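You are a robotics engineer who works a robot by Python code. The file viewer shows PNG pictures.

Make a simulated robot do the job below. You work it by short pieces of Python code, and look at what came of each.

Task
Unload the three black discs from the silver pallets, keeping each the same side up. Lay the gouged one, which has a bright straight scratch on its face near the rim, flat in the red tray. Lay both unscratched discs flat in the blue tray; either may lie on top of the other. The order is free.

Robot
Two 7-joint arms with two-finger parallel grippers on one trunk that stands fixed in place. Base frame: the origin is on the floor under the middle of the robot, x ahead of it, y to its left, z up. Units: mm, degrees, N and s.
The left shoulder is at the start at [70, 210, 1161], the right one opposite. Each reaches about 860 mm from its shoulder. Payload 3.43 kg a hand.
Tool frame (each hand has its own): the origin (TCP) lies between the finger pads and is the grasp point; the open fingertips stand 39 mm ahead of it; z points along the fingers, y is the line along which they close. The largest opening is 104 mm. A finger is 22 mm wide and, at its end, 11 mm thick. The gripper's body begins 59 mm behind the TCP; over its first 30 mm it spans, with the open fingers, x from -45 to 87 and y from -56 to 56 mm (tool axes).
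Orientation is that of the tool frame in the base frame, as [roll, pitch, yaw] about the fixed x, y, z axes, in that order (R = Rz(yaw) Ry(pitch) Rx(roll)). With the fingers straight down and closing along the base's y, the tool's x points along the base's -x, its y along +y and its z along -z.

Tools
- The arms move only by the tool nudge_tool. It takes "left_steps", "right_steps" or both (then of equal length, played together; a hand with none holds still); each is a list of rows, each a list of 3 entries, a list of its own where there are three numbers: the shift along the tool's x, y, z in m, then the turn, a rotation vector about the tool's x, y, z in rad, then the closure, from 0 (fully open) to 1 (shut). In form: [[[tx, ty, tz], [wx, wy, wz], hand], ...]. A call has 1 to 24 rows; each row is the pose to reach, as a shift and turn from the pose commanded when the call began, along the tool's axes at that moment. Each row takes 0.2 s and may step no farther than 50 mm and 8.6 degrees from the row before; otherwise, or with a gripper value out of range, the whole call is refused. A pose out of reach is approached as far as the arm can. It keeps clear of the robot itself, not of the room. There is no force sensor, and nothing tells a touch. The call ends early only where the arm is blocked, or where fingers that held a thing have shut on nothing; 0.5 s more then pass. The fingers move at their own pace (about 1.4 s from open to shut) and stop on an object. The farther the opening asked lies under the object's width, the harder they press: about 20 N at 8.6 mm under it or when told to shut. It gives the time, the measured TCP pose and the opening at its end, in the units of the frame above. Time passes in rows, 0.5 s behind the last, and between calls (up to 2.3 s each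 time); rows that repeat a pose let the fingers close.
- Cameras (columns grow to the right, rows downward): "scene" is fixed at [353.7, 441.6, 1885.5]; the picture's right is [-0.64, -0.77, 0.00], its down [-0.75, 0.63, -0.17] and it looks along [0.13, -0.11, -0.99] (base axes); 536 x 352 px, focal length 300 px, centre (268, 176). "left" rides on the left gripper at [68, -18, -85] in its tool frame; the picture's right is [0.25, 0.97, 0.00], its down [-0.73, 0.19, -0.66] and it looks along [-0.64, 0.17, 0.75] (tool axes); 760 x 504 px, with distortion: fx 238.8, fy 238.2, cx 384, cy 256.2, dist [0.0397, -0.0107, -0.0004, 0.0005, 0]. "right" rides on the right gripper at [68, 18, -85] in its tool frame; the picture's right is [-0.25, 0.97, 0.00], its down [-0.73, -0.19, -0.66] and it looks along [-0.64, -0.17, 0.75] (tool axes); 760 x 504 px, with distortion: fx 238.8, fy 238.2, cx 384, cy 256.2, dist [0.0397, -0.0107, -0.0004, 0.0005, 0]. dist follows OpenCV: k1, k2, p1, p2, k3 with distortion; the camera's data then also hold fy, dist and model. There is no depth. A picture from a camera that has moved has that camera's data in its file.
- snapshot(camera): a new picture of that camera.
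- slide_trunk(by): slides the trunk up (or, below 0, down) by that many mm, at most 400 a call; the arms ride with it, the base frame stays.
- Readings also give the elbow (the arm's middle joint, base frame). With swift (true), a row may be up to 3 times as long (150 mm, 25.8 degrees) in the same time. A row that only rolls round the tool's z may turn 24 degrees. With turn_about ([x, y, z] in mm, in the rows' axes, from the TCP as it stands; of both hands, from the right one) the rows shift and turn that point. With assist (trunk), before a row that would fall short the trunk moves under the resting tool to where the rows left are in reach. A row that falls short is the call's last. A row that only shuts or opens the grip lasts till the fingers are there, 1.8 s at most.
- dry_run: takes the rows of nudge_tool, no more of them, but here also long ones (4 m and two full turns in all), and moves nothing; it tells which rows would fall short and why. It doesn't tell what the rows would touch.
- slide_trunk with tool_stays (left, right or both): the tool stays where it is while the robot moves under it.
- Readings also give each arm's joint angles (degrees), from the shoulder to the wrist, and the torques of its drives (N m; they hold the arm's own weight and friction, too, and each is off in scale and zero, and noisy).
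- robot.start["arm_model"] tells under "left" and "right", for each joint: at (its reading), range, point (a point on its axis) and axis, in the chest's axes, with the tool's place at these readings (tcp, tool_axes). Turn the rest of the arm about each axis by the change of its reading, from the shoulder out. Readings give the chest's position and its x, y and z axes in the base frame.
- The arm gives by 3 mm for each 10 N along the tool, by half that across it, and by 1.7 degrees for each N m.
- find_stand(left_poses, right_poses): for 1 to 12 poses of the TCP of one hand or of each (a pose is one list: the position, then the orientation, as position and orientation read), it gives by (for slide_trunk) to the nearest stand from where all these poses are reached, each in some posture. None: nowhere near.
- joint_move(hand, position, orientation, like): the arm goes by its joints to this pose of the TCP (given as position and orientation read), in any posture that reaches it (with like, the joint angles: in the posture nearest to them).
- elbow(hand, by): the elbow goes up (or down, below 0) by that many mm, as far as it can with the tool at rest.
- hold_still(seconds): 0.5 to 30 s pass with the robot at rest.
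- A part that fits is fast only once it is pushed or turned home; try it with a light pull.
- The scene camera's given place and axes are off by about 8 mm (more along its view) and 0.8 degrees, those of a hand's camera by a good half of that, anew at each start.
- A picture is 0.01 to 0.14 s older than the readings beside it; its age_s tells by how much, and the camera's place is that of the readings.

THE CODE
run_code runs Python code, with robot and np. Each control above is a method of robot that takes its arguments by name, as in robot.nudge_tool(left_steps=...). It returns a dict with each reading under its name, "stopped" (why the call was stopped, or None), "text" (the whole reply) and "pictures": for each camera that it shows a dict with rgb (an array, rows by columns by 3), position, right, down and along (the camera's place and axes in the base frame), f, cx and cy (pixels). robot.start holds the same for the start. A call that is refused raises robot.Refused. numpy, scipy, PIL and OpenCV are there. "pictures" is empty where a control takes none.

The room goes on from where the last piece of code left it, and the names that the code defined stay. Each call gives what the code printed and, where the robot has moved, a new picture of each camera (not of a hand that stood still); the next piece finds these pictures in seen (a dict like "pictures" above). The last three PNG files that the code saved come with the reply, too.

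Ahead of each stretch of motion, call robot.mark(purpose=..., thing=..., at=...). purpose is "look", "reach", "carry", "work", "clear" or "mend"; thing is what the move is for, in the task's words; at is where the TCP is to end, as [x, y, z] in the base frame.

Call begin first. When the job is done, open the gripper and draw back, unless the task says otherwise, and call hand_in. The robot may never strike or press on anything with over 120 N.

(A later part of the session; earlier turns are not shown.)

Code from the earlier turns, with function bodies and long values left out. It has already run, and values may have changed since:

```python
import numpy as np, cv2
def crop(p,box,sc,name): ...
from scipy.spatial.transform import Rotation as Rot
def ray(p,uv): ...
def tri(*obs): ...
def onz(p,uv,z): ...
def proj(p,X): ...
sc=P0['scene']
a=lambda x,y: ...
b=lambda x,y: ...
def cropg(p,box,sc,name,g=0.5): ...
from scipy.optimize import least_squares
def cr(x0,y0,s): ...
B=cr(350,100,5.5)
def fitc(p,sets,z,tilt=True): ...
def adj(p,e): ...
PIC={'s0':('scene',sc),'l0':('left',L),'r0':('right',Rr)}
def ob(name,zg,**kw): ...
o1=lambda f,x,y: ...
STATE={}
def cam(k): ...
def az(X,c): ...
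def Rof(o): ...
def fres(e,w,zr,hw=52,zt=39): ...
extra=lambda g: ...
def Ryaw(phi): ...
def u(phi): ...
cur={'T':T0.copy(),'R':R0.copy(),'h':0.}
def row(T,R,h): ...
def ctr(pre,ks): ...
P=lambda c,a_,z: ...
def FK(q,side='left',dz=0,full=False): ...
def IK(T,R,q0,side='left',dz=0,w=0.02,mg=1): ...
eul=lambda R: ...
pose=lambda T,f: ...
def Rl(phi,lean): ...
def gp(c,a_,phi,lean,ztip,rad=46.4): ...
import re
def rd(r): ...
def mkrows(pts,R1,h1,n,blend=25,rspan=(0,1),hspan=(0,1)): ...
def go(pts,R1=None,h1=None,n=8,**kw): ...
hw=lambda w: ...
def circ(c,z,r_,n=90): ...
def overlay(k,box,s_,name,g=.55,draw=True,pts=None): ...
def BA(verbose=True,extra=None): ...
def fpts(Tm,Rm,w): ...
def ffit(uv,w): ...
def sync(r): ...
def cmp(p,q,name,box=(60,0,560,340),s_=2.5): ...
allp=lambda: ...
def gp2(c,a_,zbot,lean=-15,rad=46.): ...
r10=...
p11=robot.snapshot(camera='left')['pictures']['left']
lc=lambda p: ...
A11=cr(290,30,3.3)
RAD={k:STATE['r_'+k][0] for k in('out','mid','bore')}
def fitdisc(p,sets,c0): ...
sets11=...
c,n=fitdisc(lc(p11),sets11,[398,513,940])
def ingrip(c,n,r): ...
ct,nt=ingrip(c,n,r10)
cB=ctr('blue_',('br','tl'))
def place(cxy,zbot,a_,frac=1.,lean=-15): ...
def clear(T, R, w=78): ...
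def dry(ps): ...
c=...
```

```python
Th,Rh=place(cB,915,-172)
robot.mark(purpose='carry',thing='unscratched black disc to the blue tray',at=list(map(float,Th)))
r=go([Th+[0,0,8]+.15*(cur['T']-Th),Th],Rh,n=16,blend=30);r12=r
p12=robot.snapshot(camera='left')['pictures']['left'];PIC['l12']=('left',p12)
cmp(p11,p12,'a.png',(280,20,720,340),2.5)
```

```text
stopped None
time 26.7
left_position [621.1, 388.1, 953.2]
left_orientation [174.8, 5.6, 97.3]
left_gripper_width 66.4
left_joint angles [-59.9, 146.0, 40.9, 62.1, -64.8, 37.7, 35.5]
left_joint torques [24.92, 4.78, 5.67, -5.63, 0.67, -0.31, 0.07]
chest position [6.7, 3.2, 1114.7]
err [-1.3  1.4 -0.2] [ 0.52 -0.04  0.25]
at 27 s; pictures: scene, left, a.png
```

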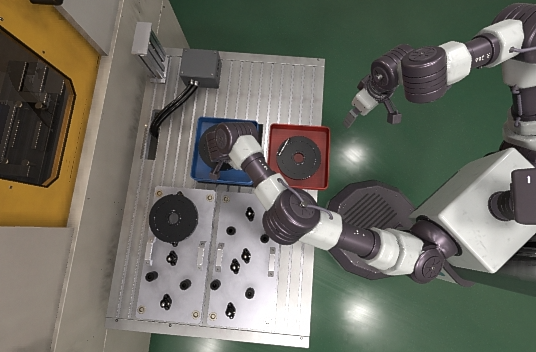

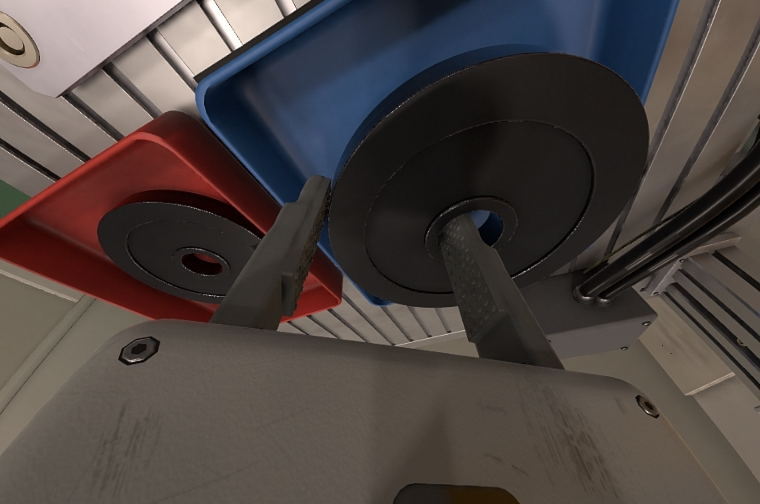

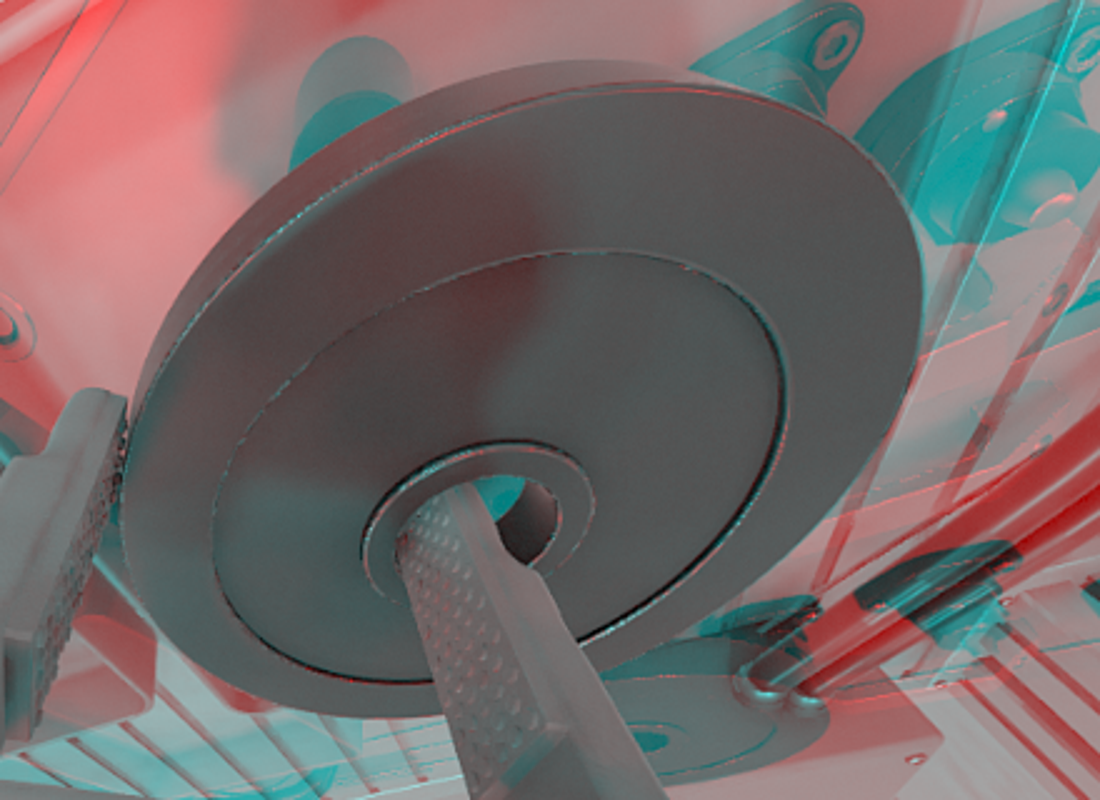

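```python
l12=lc(p12);ds=[]
for uv in[(240,160),(280,203),(260,41),(310,9),(672,20),(655,70)]:
    d=onz(l12,uv,893)[:2]-cB;ds.append(max(abs(d@u(45.4)),abs(d@u(135.4))));print(uv,(d@u(45.4)).round(1),(d@u(135.4)).round(1))
assert min(ds)>94
Tp,Rp=place(cB,849.5,-172)
sync(r12)
robot.mark(purpose='carry',thing='unscratched black disc into the blue tray',at=list(map(float,Tp)))
r=go([Tp],Rp,n=7);r13=r
p13=robot.snapshot(camera='left')['pictures']['left']
cmp(p12,p13,'a.png',(280,20,720,340),2.5)
```

```text
(240, 160) -107.2 76.9
(280, 203) -107.0 44.8
(260, 41) -59.8 111.2
(310, 9) -35.3 110.9
(672, 20) 104.2 47.3
(655, 70) 103.9 28.2
stopped None
time 28.5
left_position [623.8, 385.5, 890.7]
left_orientation [174.6, 6.2, 96.6]
left_gripper_width 66.4
left_joint angles [-65.9, 144.2, 40.6, 64.8, -56.3, 33.4, 39.4]
left_joint torques [24.77, 2.61, 6.05, -5.15, 0.7, -0.36, 0.12]
chest position [6.8, 2.8, 1115.1]
err [ 1.4 -1.2  2.8] [-0.05 -0.32 -0.43]
at 29 s; pictures: scene, left, a.png
```

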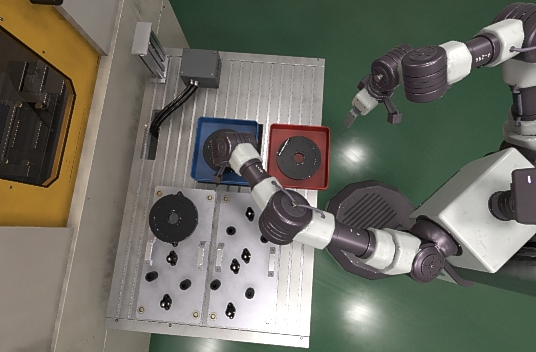

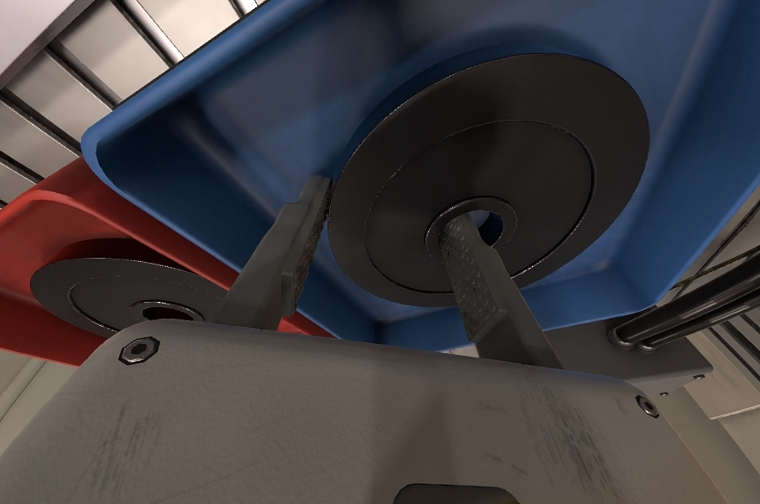

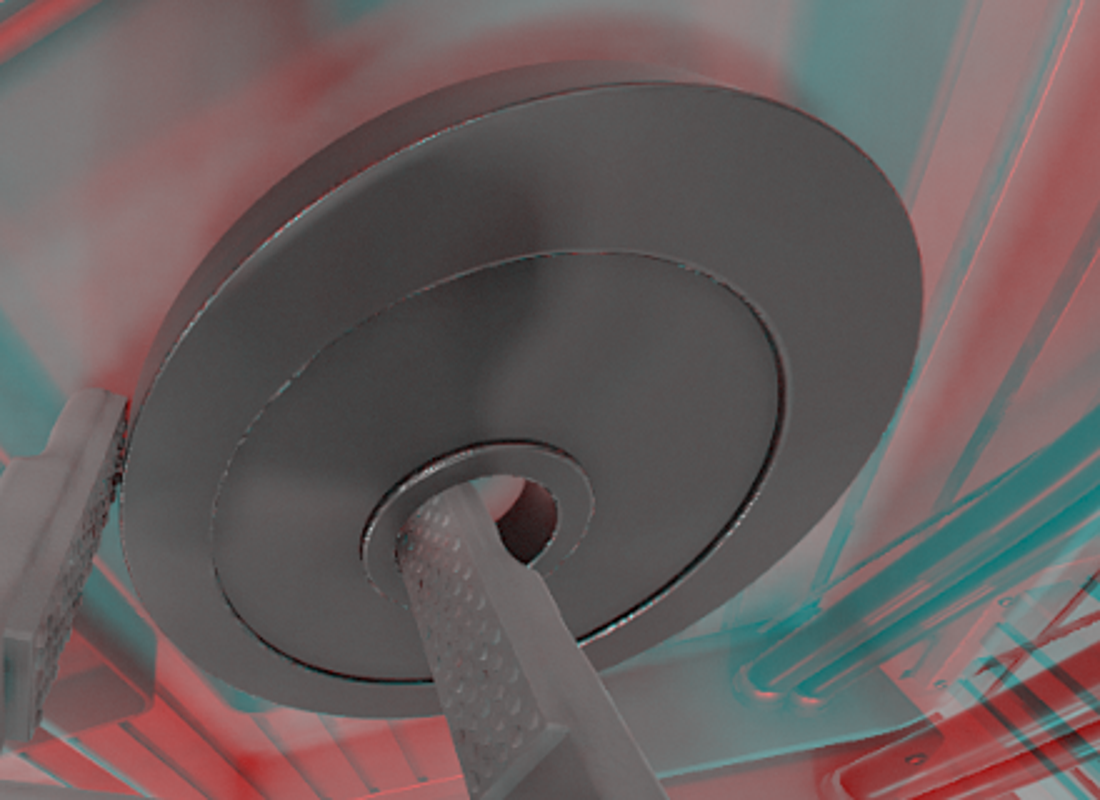

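```python
c3=STATE['c_D3'].copy()
def gp3(c,a_,zbot,lean,tilt,din=15.):
    # din: mean depth of the inner fingertip below the disc's top, when gripping
    R=Rl(a_+180,lean);y=np.r_[u(a_+180),0];R=Rot.from_rotvec(np.cross([0,0,-1.],y)*np.radians(tilt)).as_matrix()@R
    pin=np.r_[c+13.4*u(a_),zbot+19-din/2]   # inner pad, half way down its depth
    pin=pin+y*np.tan(np.radians(tilt))*din/2
    return pin-R@[0,33.2,33-din/2],R
sync(r13)
for ln,tl in((0,4),(0,6),(-3,4),(-4,5),(-6,3),(-6,5),(-8,2)):
  out=[]
  for a_ in(-110,-120,-130,-140):
    T,R=gp3(c3,a_,880,ln,tl)
    out.append(dry([(cur['T']+[0,0,65],cur['R']),(T+[0,0,45],R),(T,R),(T+[0,0,45],R),gp3(cB,-168,920,ln,tl),gp3(cB,-168,868,ln,tl)]))
  print(ln,tl,out)
```

```text
0 4 ['row 3, 5, 6 short by 23.0 mm and 0.0', 'row 5, 6 short by 42.0 mm and 8.0', 'row 5, 6 short by 31.0 mm and 5.0', 'row 5, 6 short by 31.0 mm and 3.0']
0 6 ['row 3 short by 3.0 mm and 0.0', 'ok', 'ok', 'ok']
-3 4 ['ok', 'row 5 short by 11.0 mm and 2.0', 'row 5 short by 11.0 mm and 2.0', 'row 5 short by 11.0 mm and 1.0']
-4 5 ['ok', 'ok', 'ok', 'ok']
-6 3 ['ok', 'row 5 short by 11.0 mm and 2.0', 'row 5 short by 11.0 mm and 2.0', 'row 5 short by 11.0 mm and 1.0']
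-6 5 ['ok', 'ok', 'ok', 'ok']
-8 2 ['row 5 short by 12.0 mm and 3.0', 'row 5 short by 21.0 mm and 4.0', 'row 5, 6 short by 21.0 mm and 3.0', 'row 5, 6 short by 21.0 mm and 2.0']
at 29 s; pictures: scene
```

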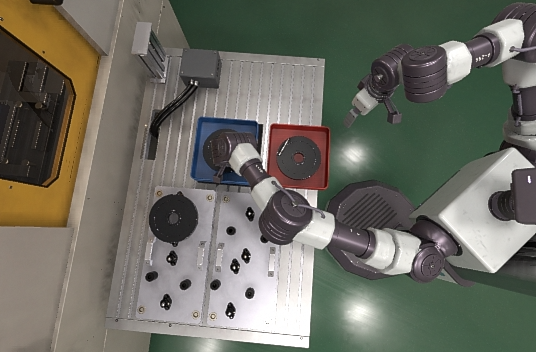

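```python
print('post',az(onz(cam('l0'),o1(B,520,872),846),c3))
sync(r13)
Tp2=cur['T']+[-.5,.5,-3]
robot.mark(purpose='clear',thing='unscratched black disc in the blue tray',at=list(map(float,Tp2)))
r=robot.nudge_tool(left_steps=[row(Tp2,cur['R'],cur['h']),row(Tp2,cur['R'],hw(80))]);cur['h']=hw(80);rd(r);r14=r
PIC['l14']=('left',robot.snapshot(camera='left')['pictures']['left'])
overlay('l14',(290,30,670,330),3.3,'a.png',draw=False)
assert r['stopped'] is None and r['left_gripper_width']>77
sync(r14)
T3,R3=gp3(c3,-125,880,-4,5)
up3=np.array([0,0,1.])-R3[:,2];up3/=up3[2]
upB=np.array([0,0,1.])-cur['R'][:,2];upB/=upB[2]
robot.mark(purpose='reach',thing='unscratched black disc on the far pallet',at=list(map(float,T3+up3*40)))
r=go([cur['T']+upB*75,T3+up3*58,T3+up3*40],R3,n=14,blend=30,rspan=(.12,.9));r15=r
PIC['l15']=('left',robot.snapshot(camera='left')['pictures']['left'])
overlay('l15',(290,0,650,290),3.5,'b.png')
```

```text
post (-143.1, 58.9)
stopped None
time 29.3
left_position [625.2, 385.1, 892.0]
left_orientation [174.8, 6.3, 96.6]
left_gripper_width 78.8
left_joint angles [-66.2, 144.6, 40.3, 63.7, -56.2, 34.2, 39.0]
left_joint torques [16.51, 1.48, 2.67, -2.42, -0.57, 0.08, 0.09]
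chest position [4.6, 1.7, 1115.5]
stopped None
time 33.2
left_position [561.7, 623.9, 949.1]
left_orientation [174.9, 4.2, 144.7]
left_gripper_width 80.4
left_joint angles [-62.9, 139.6, 7.7, 37.7, -46.8, 59.0, 65.7]
left_joint torques [18.22, 5.93, 0.9, -6.06, -0.05, -0.3, 0.04]
chest position [5.2, 2.3, 1115.6]
err [-3.1 -2.  -4.8] [-0.05 -0.23  0.06]
at 33 s; pictures: scene, left, a.png, b.png
```

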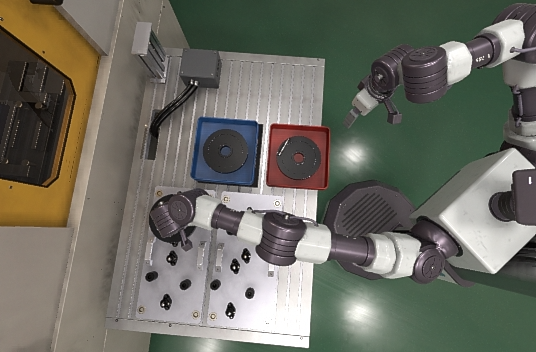

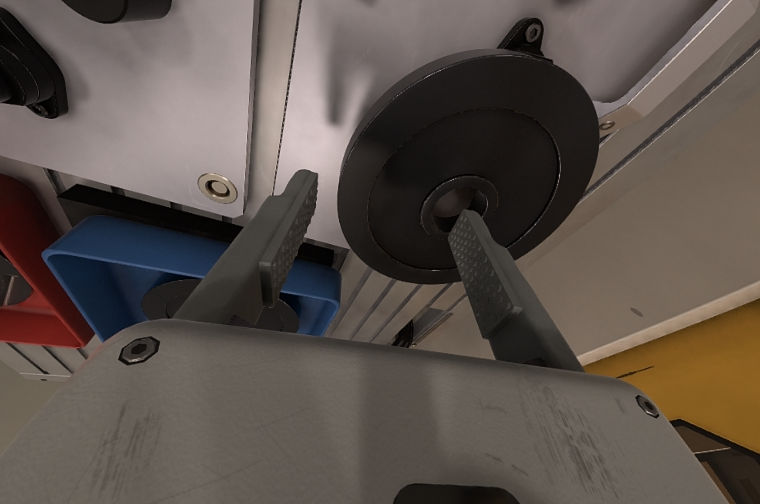

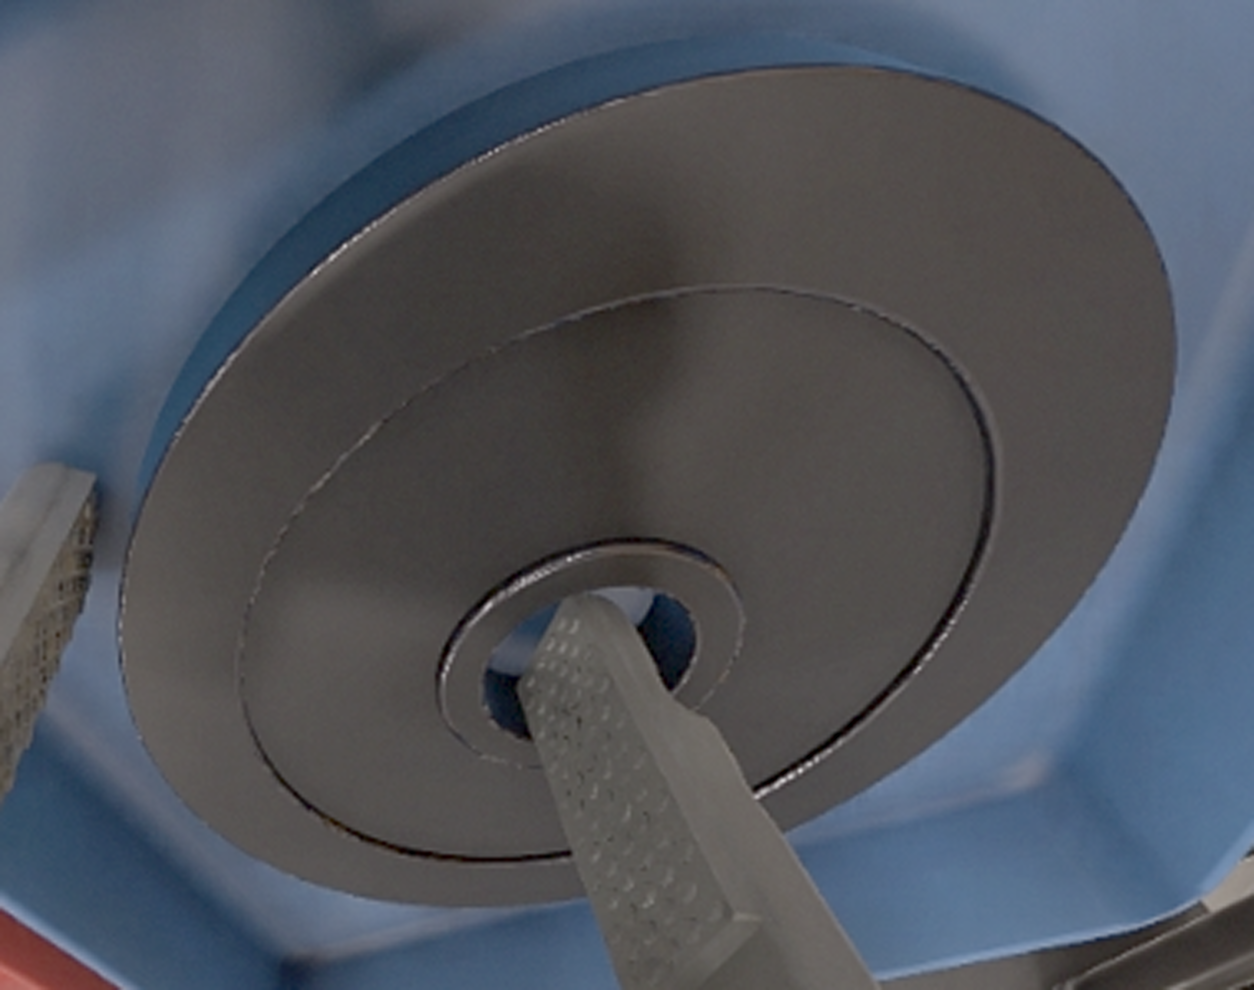

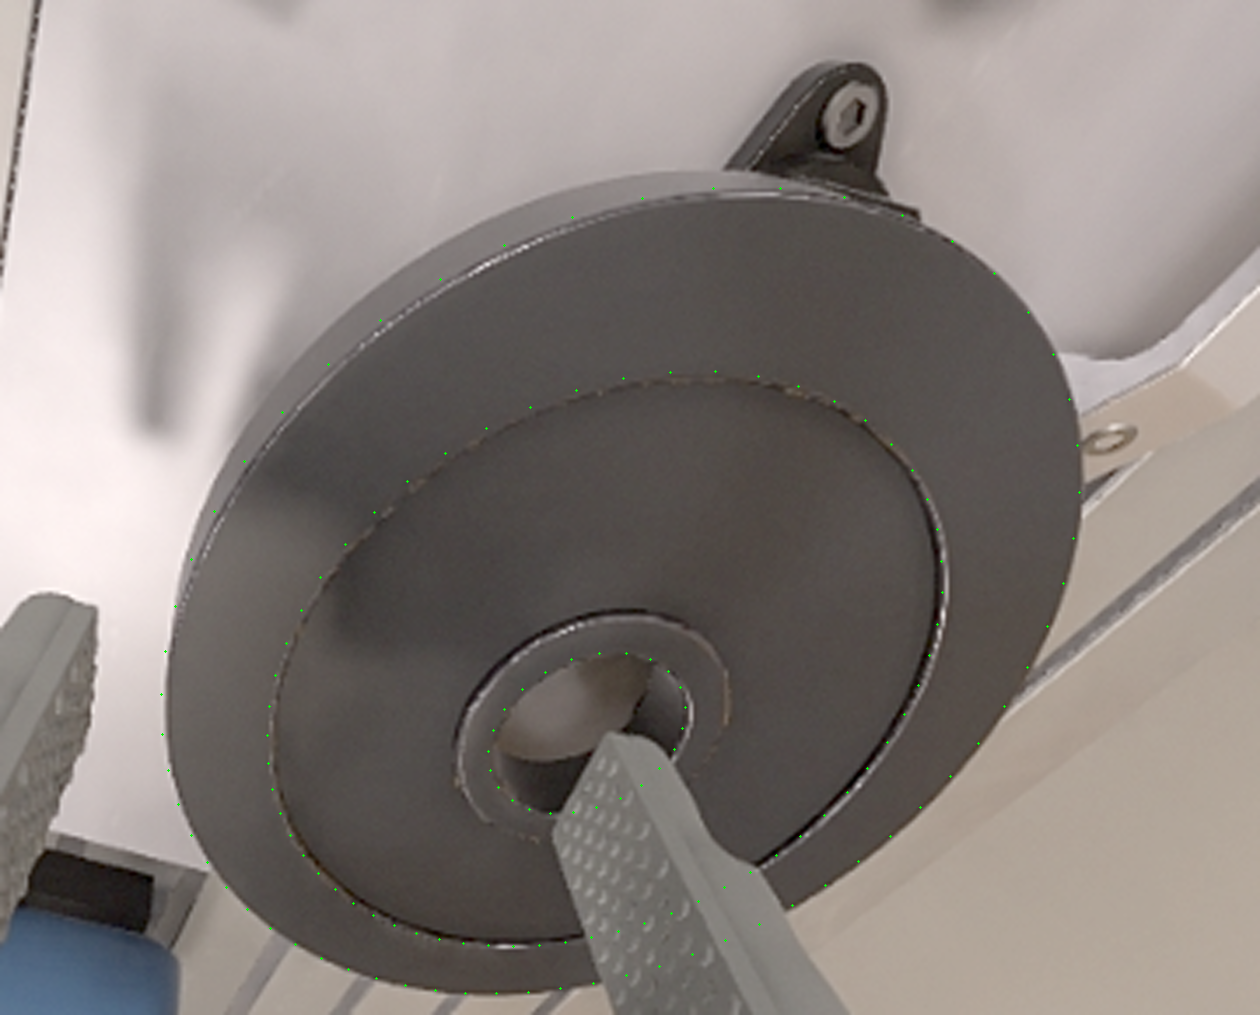

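```python
sets14={'out':A11([(119,630),(135,525),(215,378),(330,258),(480,157),(630,97),(800,66),(930,74),(1050,120),(1135,200),(1176,330),(1155,475),(1085,600),(970,715),(830,808),(550,903),(400,902),(260,858),(160,770)]),
'mid':A11([(237,680),(268,560),(375,428),(540,330),(700,288),(850,300),(950,365),(1000,470),(975,595),(910,688),(800,776),(500,864),(380,848),(280,792)]),
'bore':A11([(481,690),(500,645),(550,606),(630,585),(680,600),(700,640),(685,682)])}
cD2,nD2=fitdisc(cam('l14'),sets14,[670,390,870])
A15=cr(290,0,3.5)
sets15={'out':A15([(166,700),(190,580),(270,438),(390,322),(500,255),(640,205),(780,193),(900,215),(1000,275),(1065,375),(1083,490),(1050,630),(980,748),(870,858),(590,987),(450,991),(320,958),(205,860)]),
'mid':A15([(272,730),(300,620),(415,486),(560,402),(700,377),(830,403),(915,475),(949,580),(920,700),(830,820),(510,947),(390,925),(295,840)]),
'bore':A15([(494,760),(515,705),(570,667),(630,655),(675,672),(692,712),(680,752),(540,812)])}
cD3,nD3=fitdisc(cam('l15'),sets15,[596,665,899])
T3,R3=gp3(cD3[:2],-125,cD3[2]-19,-4,5)
sync(r15)
robot.mark(purpose='reach',thing='unscratched black disc on the far pallet',at=list(map(float,T3)))
r=go([T3+up3*20,T3],R3,n=5,blend=8);r16=r
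PIC['l16']=('left',robot.snapshot(camera='left')['pictures']['left'])
ingrip(cD3,nD3,r16)
overlay('l16',(280,20,680,340),3,'b.png')
```

```text
centre [672.5 388.1 871.1] normal [ 0.001 -0.003  1.   ] tilt 0.2 rms 0.66
centre [596.7 665.5 899.4] normal [0.    0.001 1.   ] tilt 0.1 rms 0.45
stopped None
time 34.6
left_position [566.7, 628.4, 913.7]
left_orientation [175.1, 3.9, 144.8]
left_gripper_width 80.4
left_joint angles [-65.1, 139.1, 2.7, 40.9, -31.9, 58.3, 77.9]
left_joint torques [18.69, 5.5, 0.56, -6.32, -0.05, -0.3, 0.07]
chest position [5.2, 2.3, 1115.4]
err [-1.   1.2 -0.6] [-0.04  0.13  0.14]
tool frame [-2.1 46.2 18.5] [-0.068  0.086 -0.994]
finger -1 [22.7, 21.3]
finger 1 [15.8, 14.3]
lowest 880.2998764360077
at 35 s; pictures: scene, left, b.png
```

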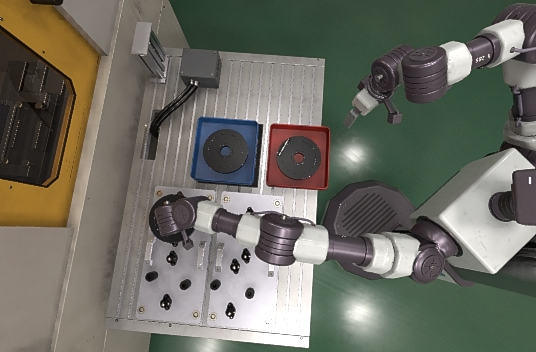

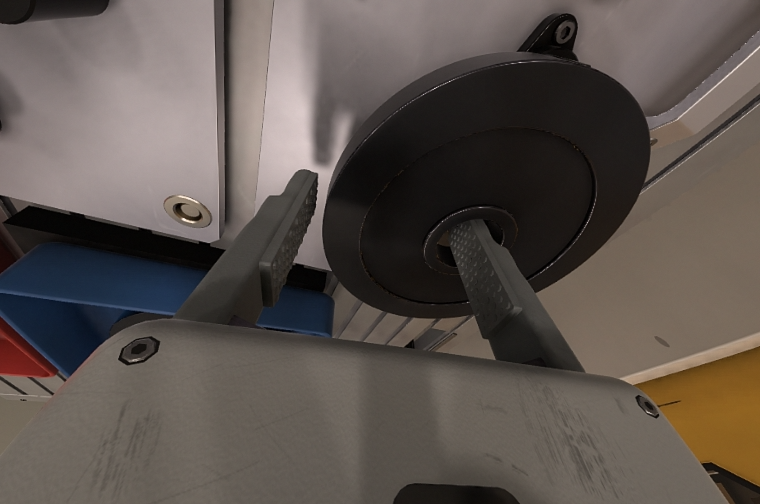

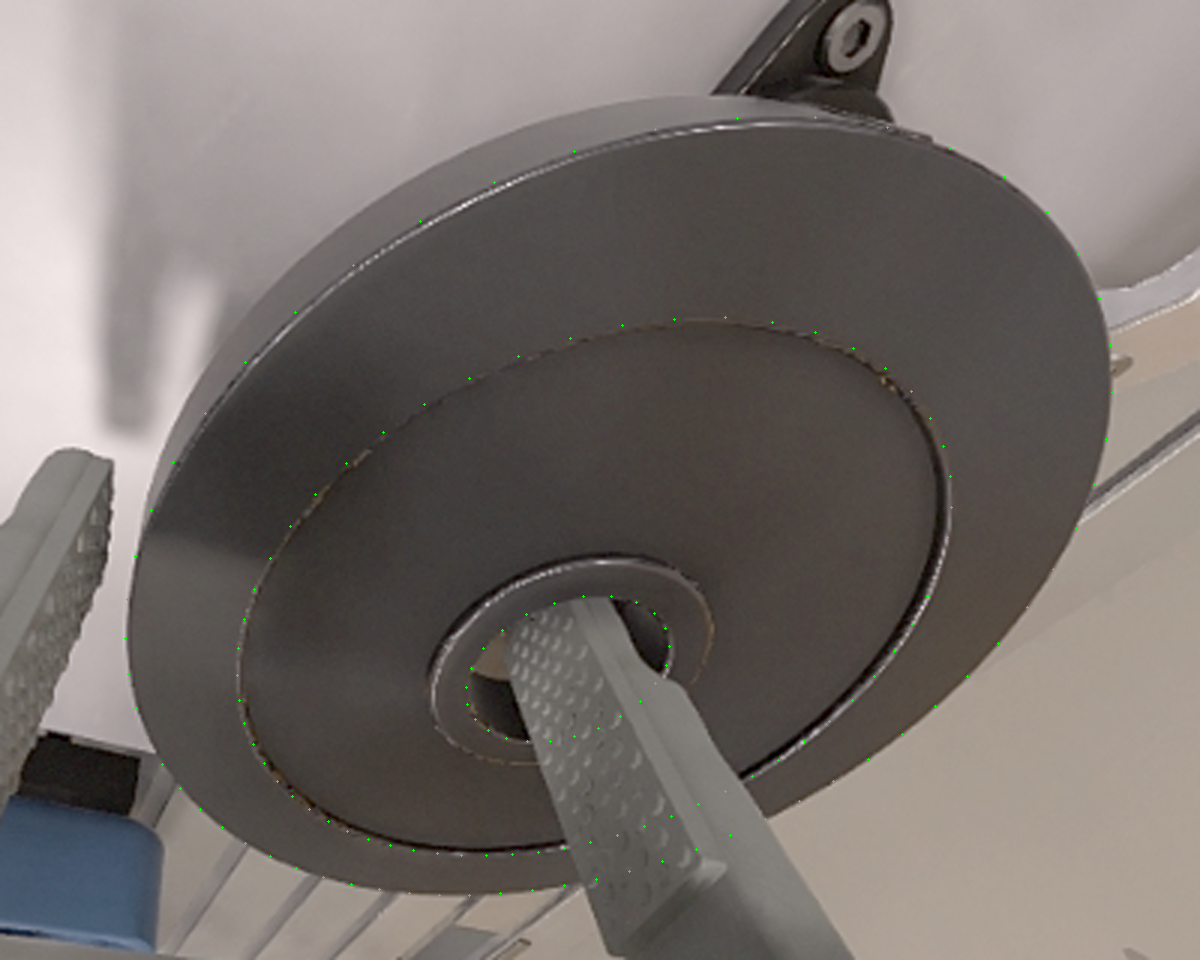

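```python
sync(r16)
Tc=cur['T']+cur['R']@np.array([-1.3,0,0])
r=robot.nudge_tool(left_steps=[row(Tc,cur['R'],hw(70)),row(Tc,cur['R'],hw(48))]);cur['h']=hw(48);rd(r);rG3=r
pG3=robot.snapshot(camera='left')['pictures']['left']
if 60<r['left_gripper_width']<72:
    sync(r);T=cur['T']+[0,0,45]
    robot.mark(purpose='carry',thing='unscratched black disc',at=list(map(float,T)))
    r=go([T],R3,n=6);r17=r
    p17=robot.snapshot(camera='left')['pictures']['left']
    cmp(pG3,p17,'a.png',(280,20,720,340),2.3);overlay(lc(p17),(290,30,670,330),3.3,'b.png',draw=False)
```

```text
stopped None
time 35.3
left_position [567.1, 628.5, 914.6]
left_orientation [175.3, 3.8, 144.2]
left_gripper_width 66.9
left_joint angles [-65.7, 139.3, 2.6, 40.1, -31.5, 59.3, 77.6]
left_joint torques [18.63, 5.31, -0.23, -8.59, -0.16, -1.07, 0.47]
chest position [4.0, 0.7, 1115.9]
stopped None
time 37.0
left_position [568.2, 629.5, 957.8]
left_orientation [175.1, 4.1, 145.1]
left_gripper_width 66.9
left_joint angles [-60.9, 141.0, -0.9, 39.7, -33.9, 62.9, 77.0]
left_joint torques [21.81, 8.67, 0.22, -10.26, 0.35, -0.74, 0.04]
chest position [6.1, 4.0, 1115.9]
err [ 1.1  1.  -1.8] [-0.16 -0.03  0.44]
at 37 s; pictures: scene, left, a.png, b.png
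```

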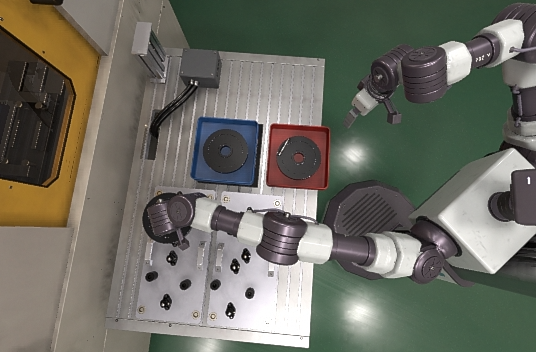

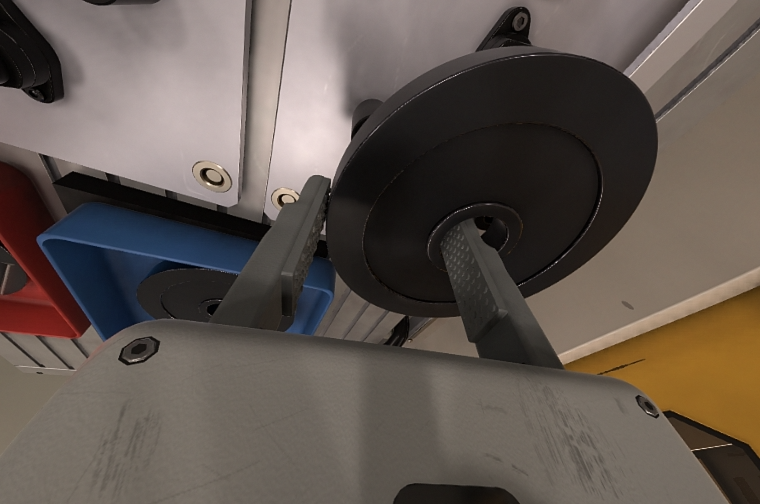

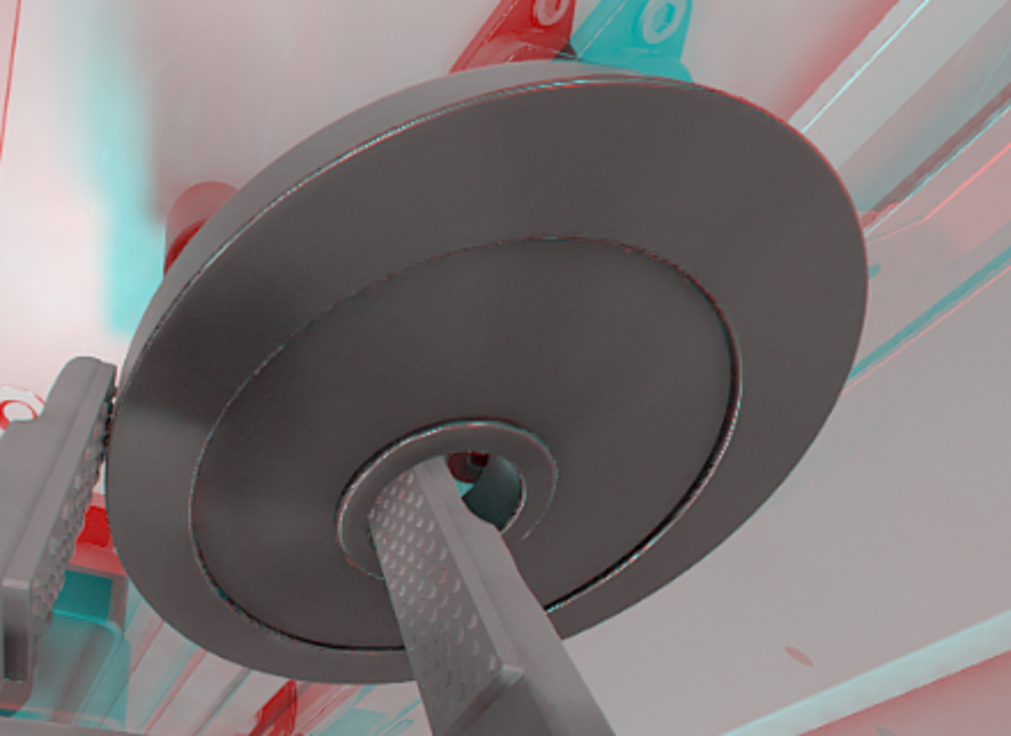

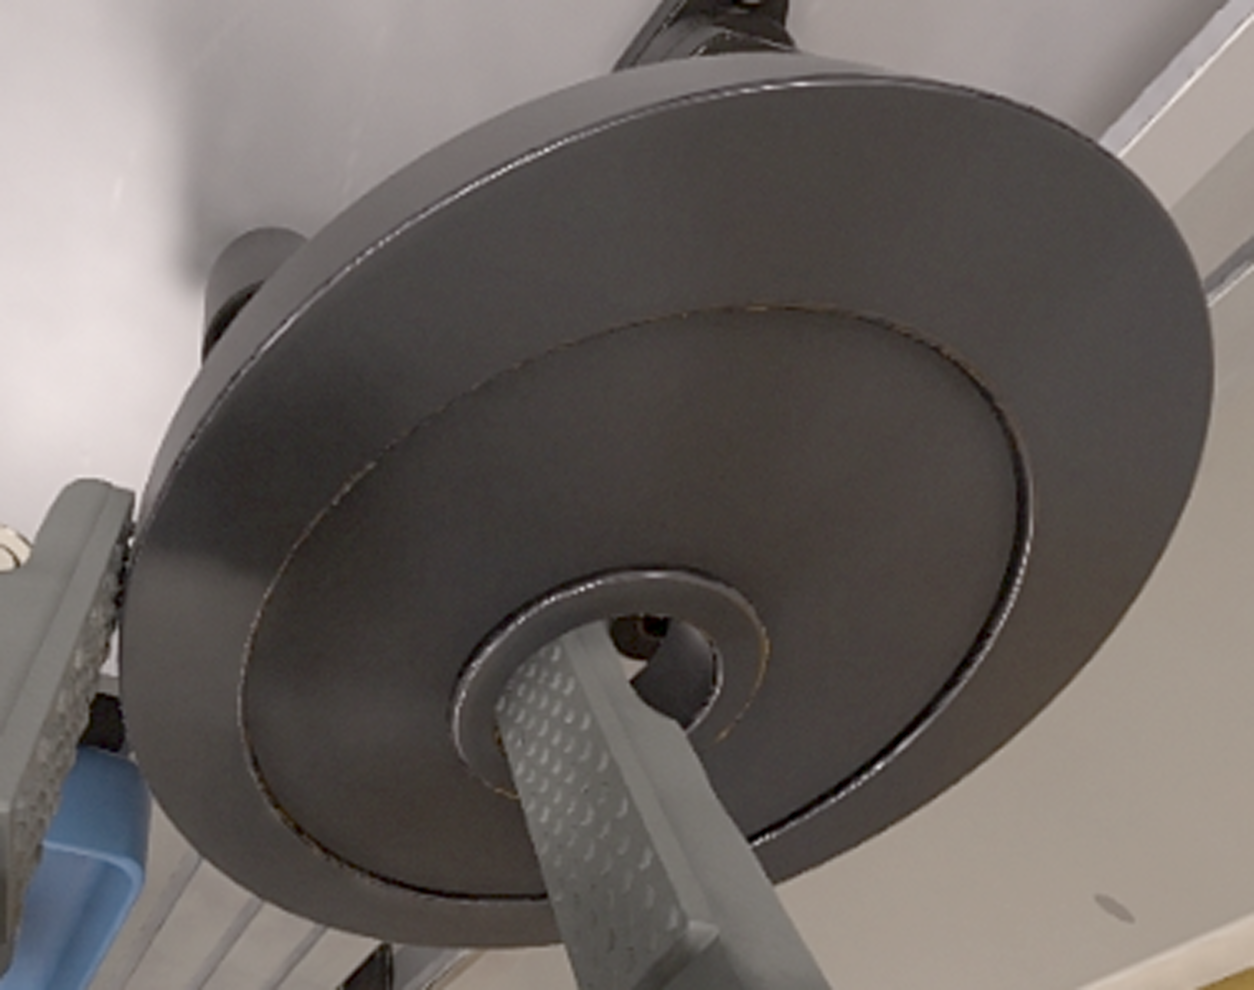

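```python
sets17={'out':A11([(119,650),(140,525),(220,392),(340,270),(480,180),(640,110),(820,79),(970,90),(1080,132),(1170,215),(1214,350),(1195,500),(1130,625),(1020,742),(890,833),(800,876),(530,946),(400,940),(270,905),(165,815)]),
'mid':A11([(238,710),(265,595),(350,485),(480,385),(640,323),(790,306),(930,342),(1005,415),(1035,510),(1015,610),(950,710),(860,788),(780,834),(500,901),(370,881),(280,820)]),
'bore':A11([(495,730),(510,680),(570,635),(640,615),(695,628),(720,670),(705,712)])}
c,n=fitdisc(lc(p17),sets17,[597,666,943]);ct,nt=ingrip(c,n,r17)
sync(r17)
for a_ in(-162,-167,-172):
    cxy=cD2[:2]+4.5*u(a_)
    ps=[place(cxy,920,a_,lean=-4),place(cxy,895,a_,lean=-4),place(cxy,868,a_,lean=-4)]
    print(a_,dry(ps),clear(*ps[2]))
```

```text
centre [595.6 666.4 943.3] normal [-0.007 -0.01   1.   ] tilt 0.7 rms 0.69
tool frame [-0.3 44.5 18.4] [-0.072  0.073 -0.995]
finger -1 [20.9, 19.4]
finger 1 [16.1, 14.6]
lowest 923.2865479724669
-162 ok 0.8
-167 ok 4.8
-172 ok 9.5
at 37 s; pictures: scene
```

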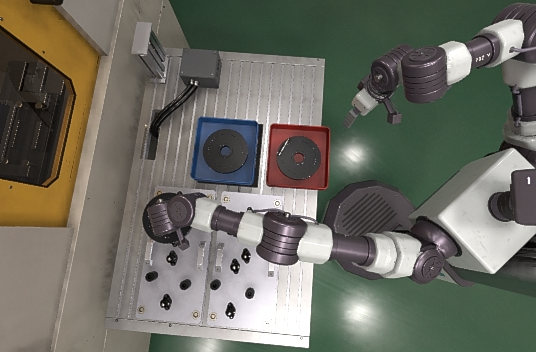

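```python
cxy=cD2[:2]+4.5*u(-172)
Th,Rh=place(cxy,922,-172,lean=-4);Tl,_=place(cxy,884,-172,lean=-4)
robot.mark(purpose='carry',thing='unscratched black disc to the blue tray',at=list(map(float,Tl)))
r=go([Th,Tl],Rh,n=17,blend=25,rspan=(0,.88));r18=r
p18=robot.snapshot(camera='left')['pictures']['left']
cmp(p17,p18,'a.png',(280,20,720,340),2.3)
print(np.array(r['left_position'])+Rof(r['left_orientation'])@ct,Rof(r['left_orientation'])@nt)
```

```text
stopped None
time 41.7
left_position [623.7, 382.0, 917.6]
left_orientation [175.8, 3.6, 98.0]
left_gripper_width 66.9
left_joint angles [-66.2, 145.5, 48.3, 60.7, -68.7, 30.8, 34.4]
left_joint torques [25.24, 3.51, 5.89, -5.08, 0.58, -0.34, 0.06]
chest position [6.0, 3.6, 1114.3]
err [ 1.2 -0.8 -0.5] [0.5  0.04 0.3 ]
[669.21133588 387.10549957 902.52438645] [ 7.87075944e-04 -8.76113914e-03  9.99961311e-01]
at 42 s; pictures: scene, left, a.png
```

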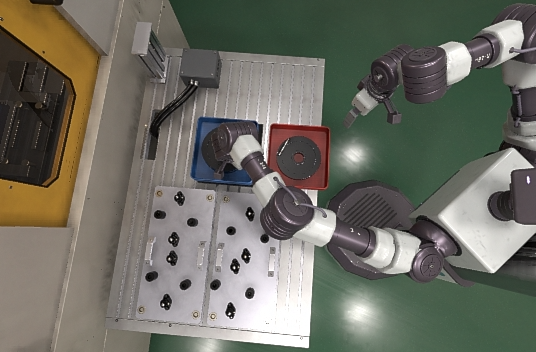

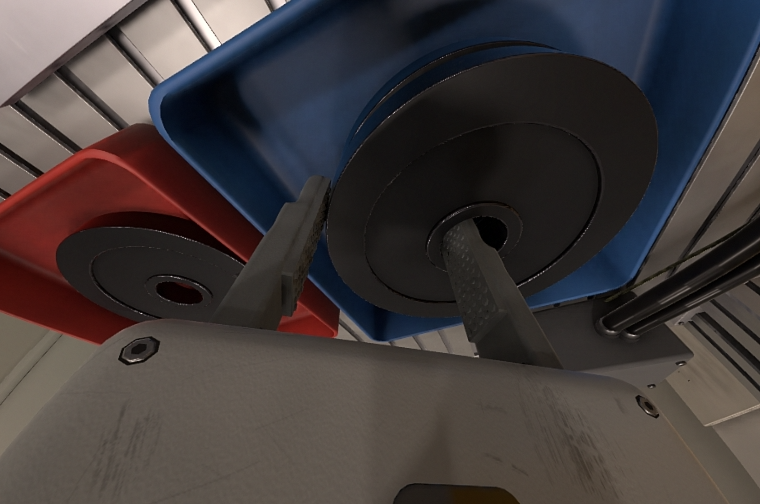

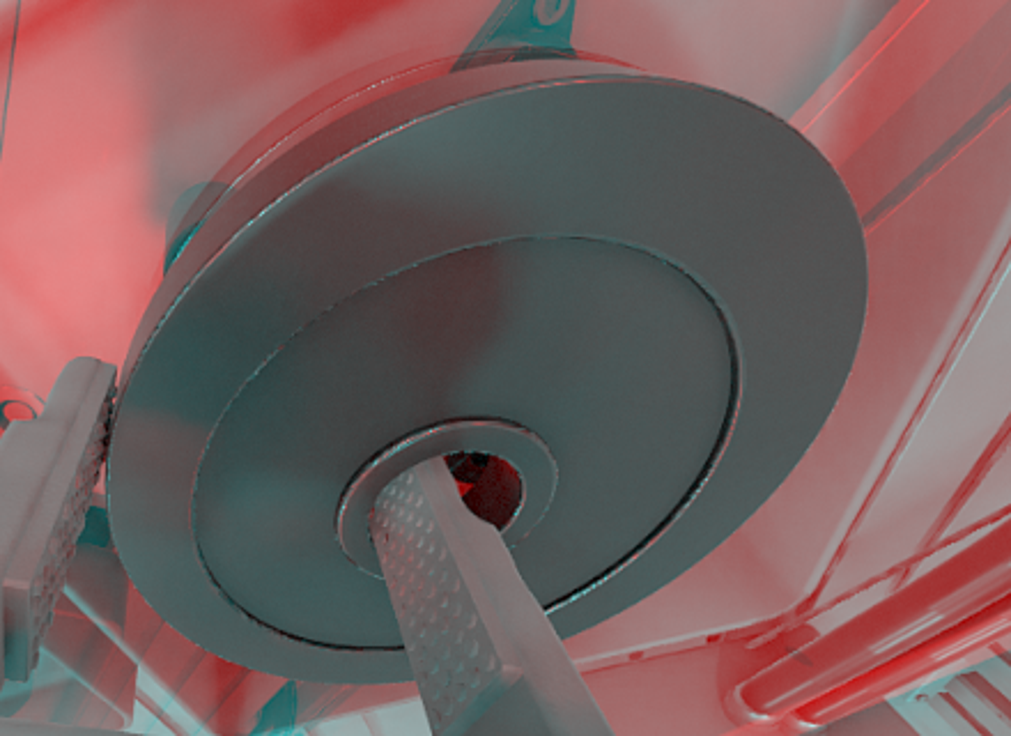

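```python
sync(r18)
Tp,Rp=place(cxy,870.3,-172,lean=-4)
robot.mark(purpose='carry',thing='unscratched black disc onto the other in the blue tray',at=list(map(float,Tp)))
r=go([Tp],Rp,n=3);r19=r
print(np.array(r['left_position'])+Rof(r['left_orientation'])@ct,Rof(r['left_orientation'])@nt)
```

```text
stopped None
time 42.9
left_position [622.7, 383.1, 904.0]
left_orientation [175.4, 3.9, 97.5]
left_gripper_width 66.4
left_joint angles [-65.7, 145.2, 44.2, 63.4, -63.2, 31.8, 37.5]
left_joint torques [24.27, 3.61, 5.53, -4.97, 0.39, -0.36, 0.08]
chest position [5.9, 3.4, 1114.4]
err [ 0.2  0.3 -0.4] [ 0.26 -0.39 -0.18]
[668.36520646 387.76512029 889.25050797] [-0.00687637 -0.00448733  0.99996629]
at 43 s; pictures: scene, left
```

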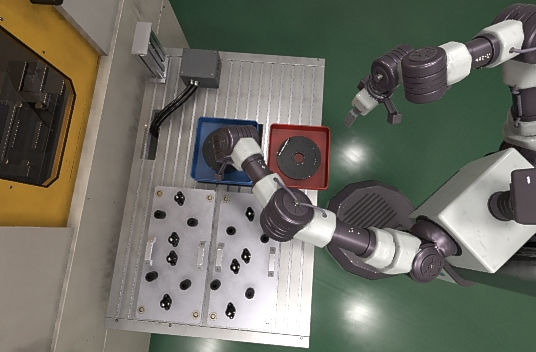

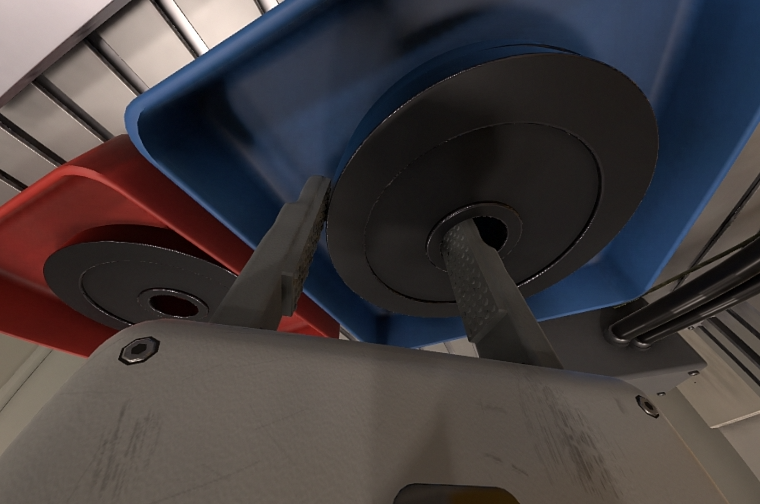

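```python
sync(r19)
Tend=np.array([490,470,1030.])
robot.mark(purpose='clear',thing='unscratched black discs in the blue tray',at=list(map(float,Tend)))
r=robot.nudge_tool(left_steps=[row(cur['T'],cur['R'],hw(80))]);cur['h']=hw(80);rd(r)
assert r['stopped'] is None and r['left_gripper_width']>77
upB=np.array([0,0,1.])-cur['R'][:,2];upB/=upB[2]
r=go([cur['T']+upB*62,Tend],cur['R'],0.,n=11,blend=25,hspan=(.35,.9))
overlay(lc(robot.snapshot(camera='left')['pictures']['left']),(150,60,700,380),2.3,'a.png',.6,draw=False)
sF=robot.snapshot(camera='scene')['pictures']['scene']
cropg(sF,(125,100,345,340),5,'b.png',.7);cmp(sc,sF,'c.png',(100,30,345,352),3.5)
```

```text
stopped None
time 44.2
left_position [622.3, 383.3, 905.2]
left_orientation [175.6, 4.2, 97.5]
left_gripper_width 80.6
left_joint angles [-66.0, 145.7, 43.9, 62.1, -63.2, 32.8, 36.9]
left_joint torques [19.91, 2.65, 3.79, -3.79, 0.11, -0.14, 0.06]
chest position [3.2, 1.0, 1115.0]
stopped None
time 46.8
left_position [490.3, 470.9, 1031.8]
left_orientation [175.7, 4.0, 97.5]
left_gripper_width 104.1
left_joint angles [-31.8, 131.6, 25.4, 84.7, -72.0, 36.7, 30.7]
left_joint torques [13.06, 11.16, 5.29, -3.62, -0.03, -0.23, 0.12]
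chest position [4.4, 1.8, 1115.5]
err [0.3 0.9 1.8] [-0.14  0.28 -0.02]
at 47 s; pictures: scene, left, a.png, b.png, c.png
```

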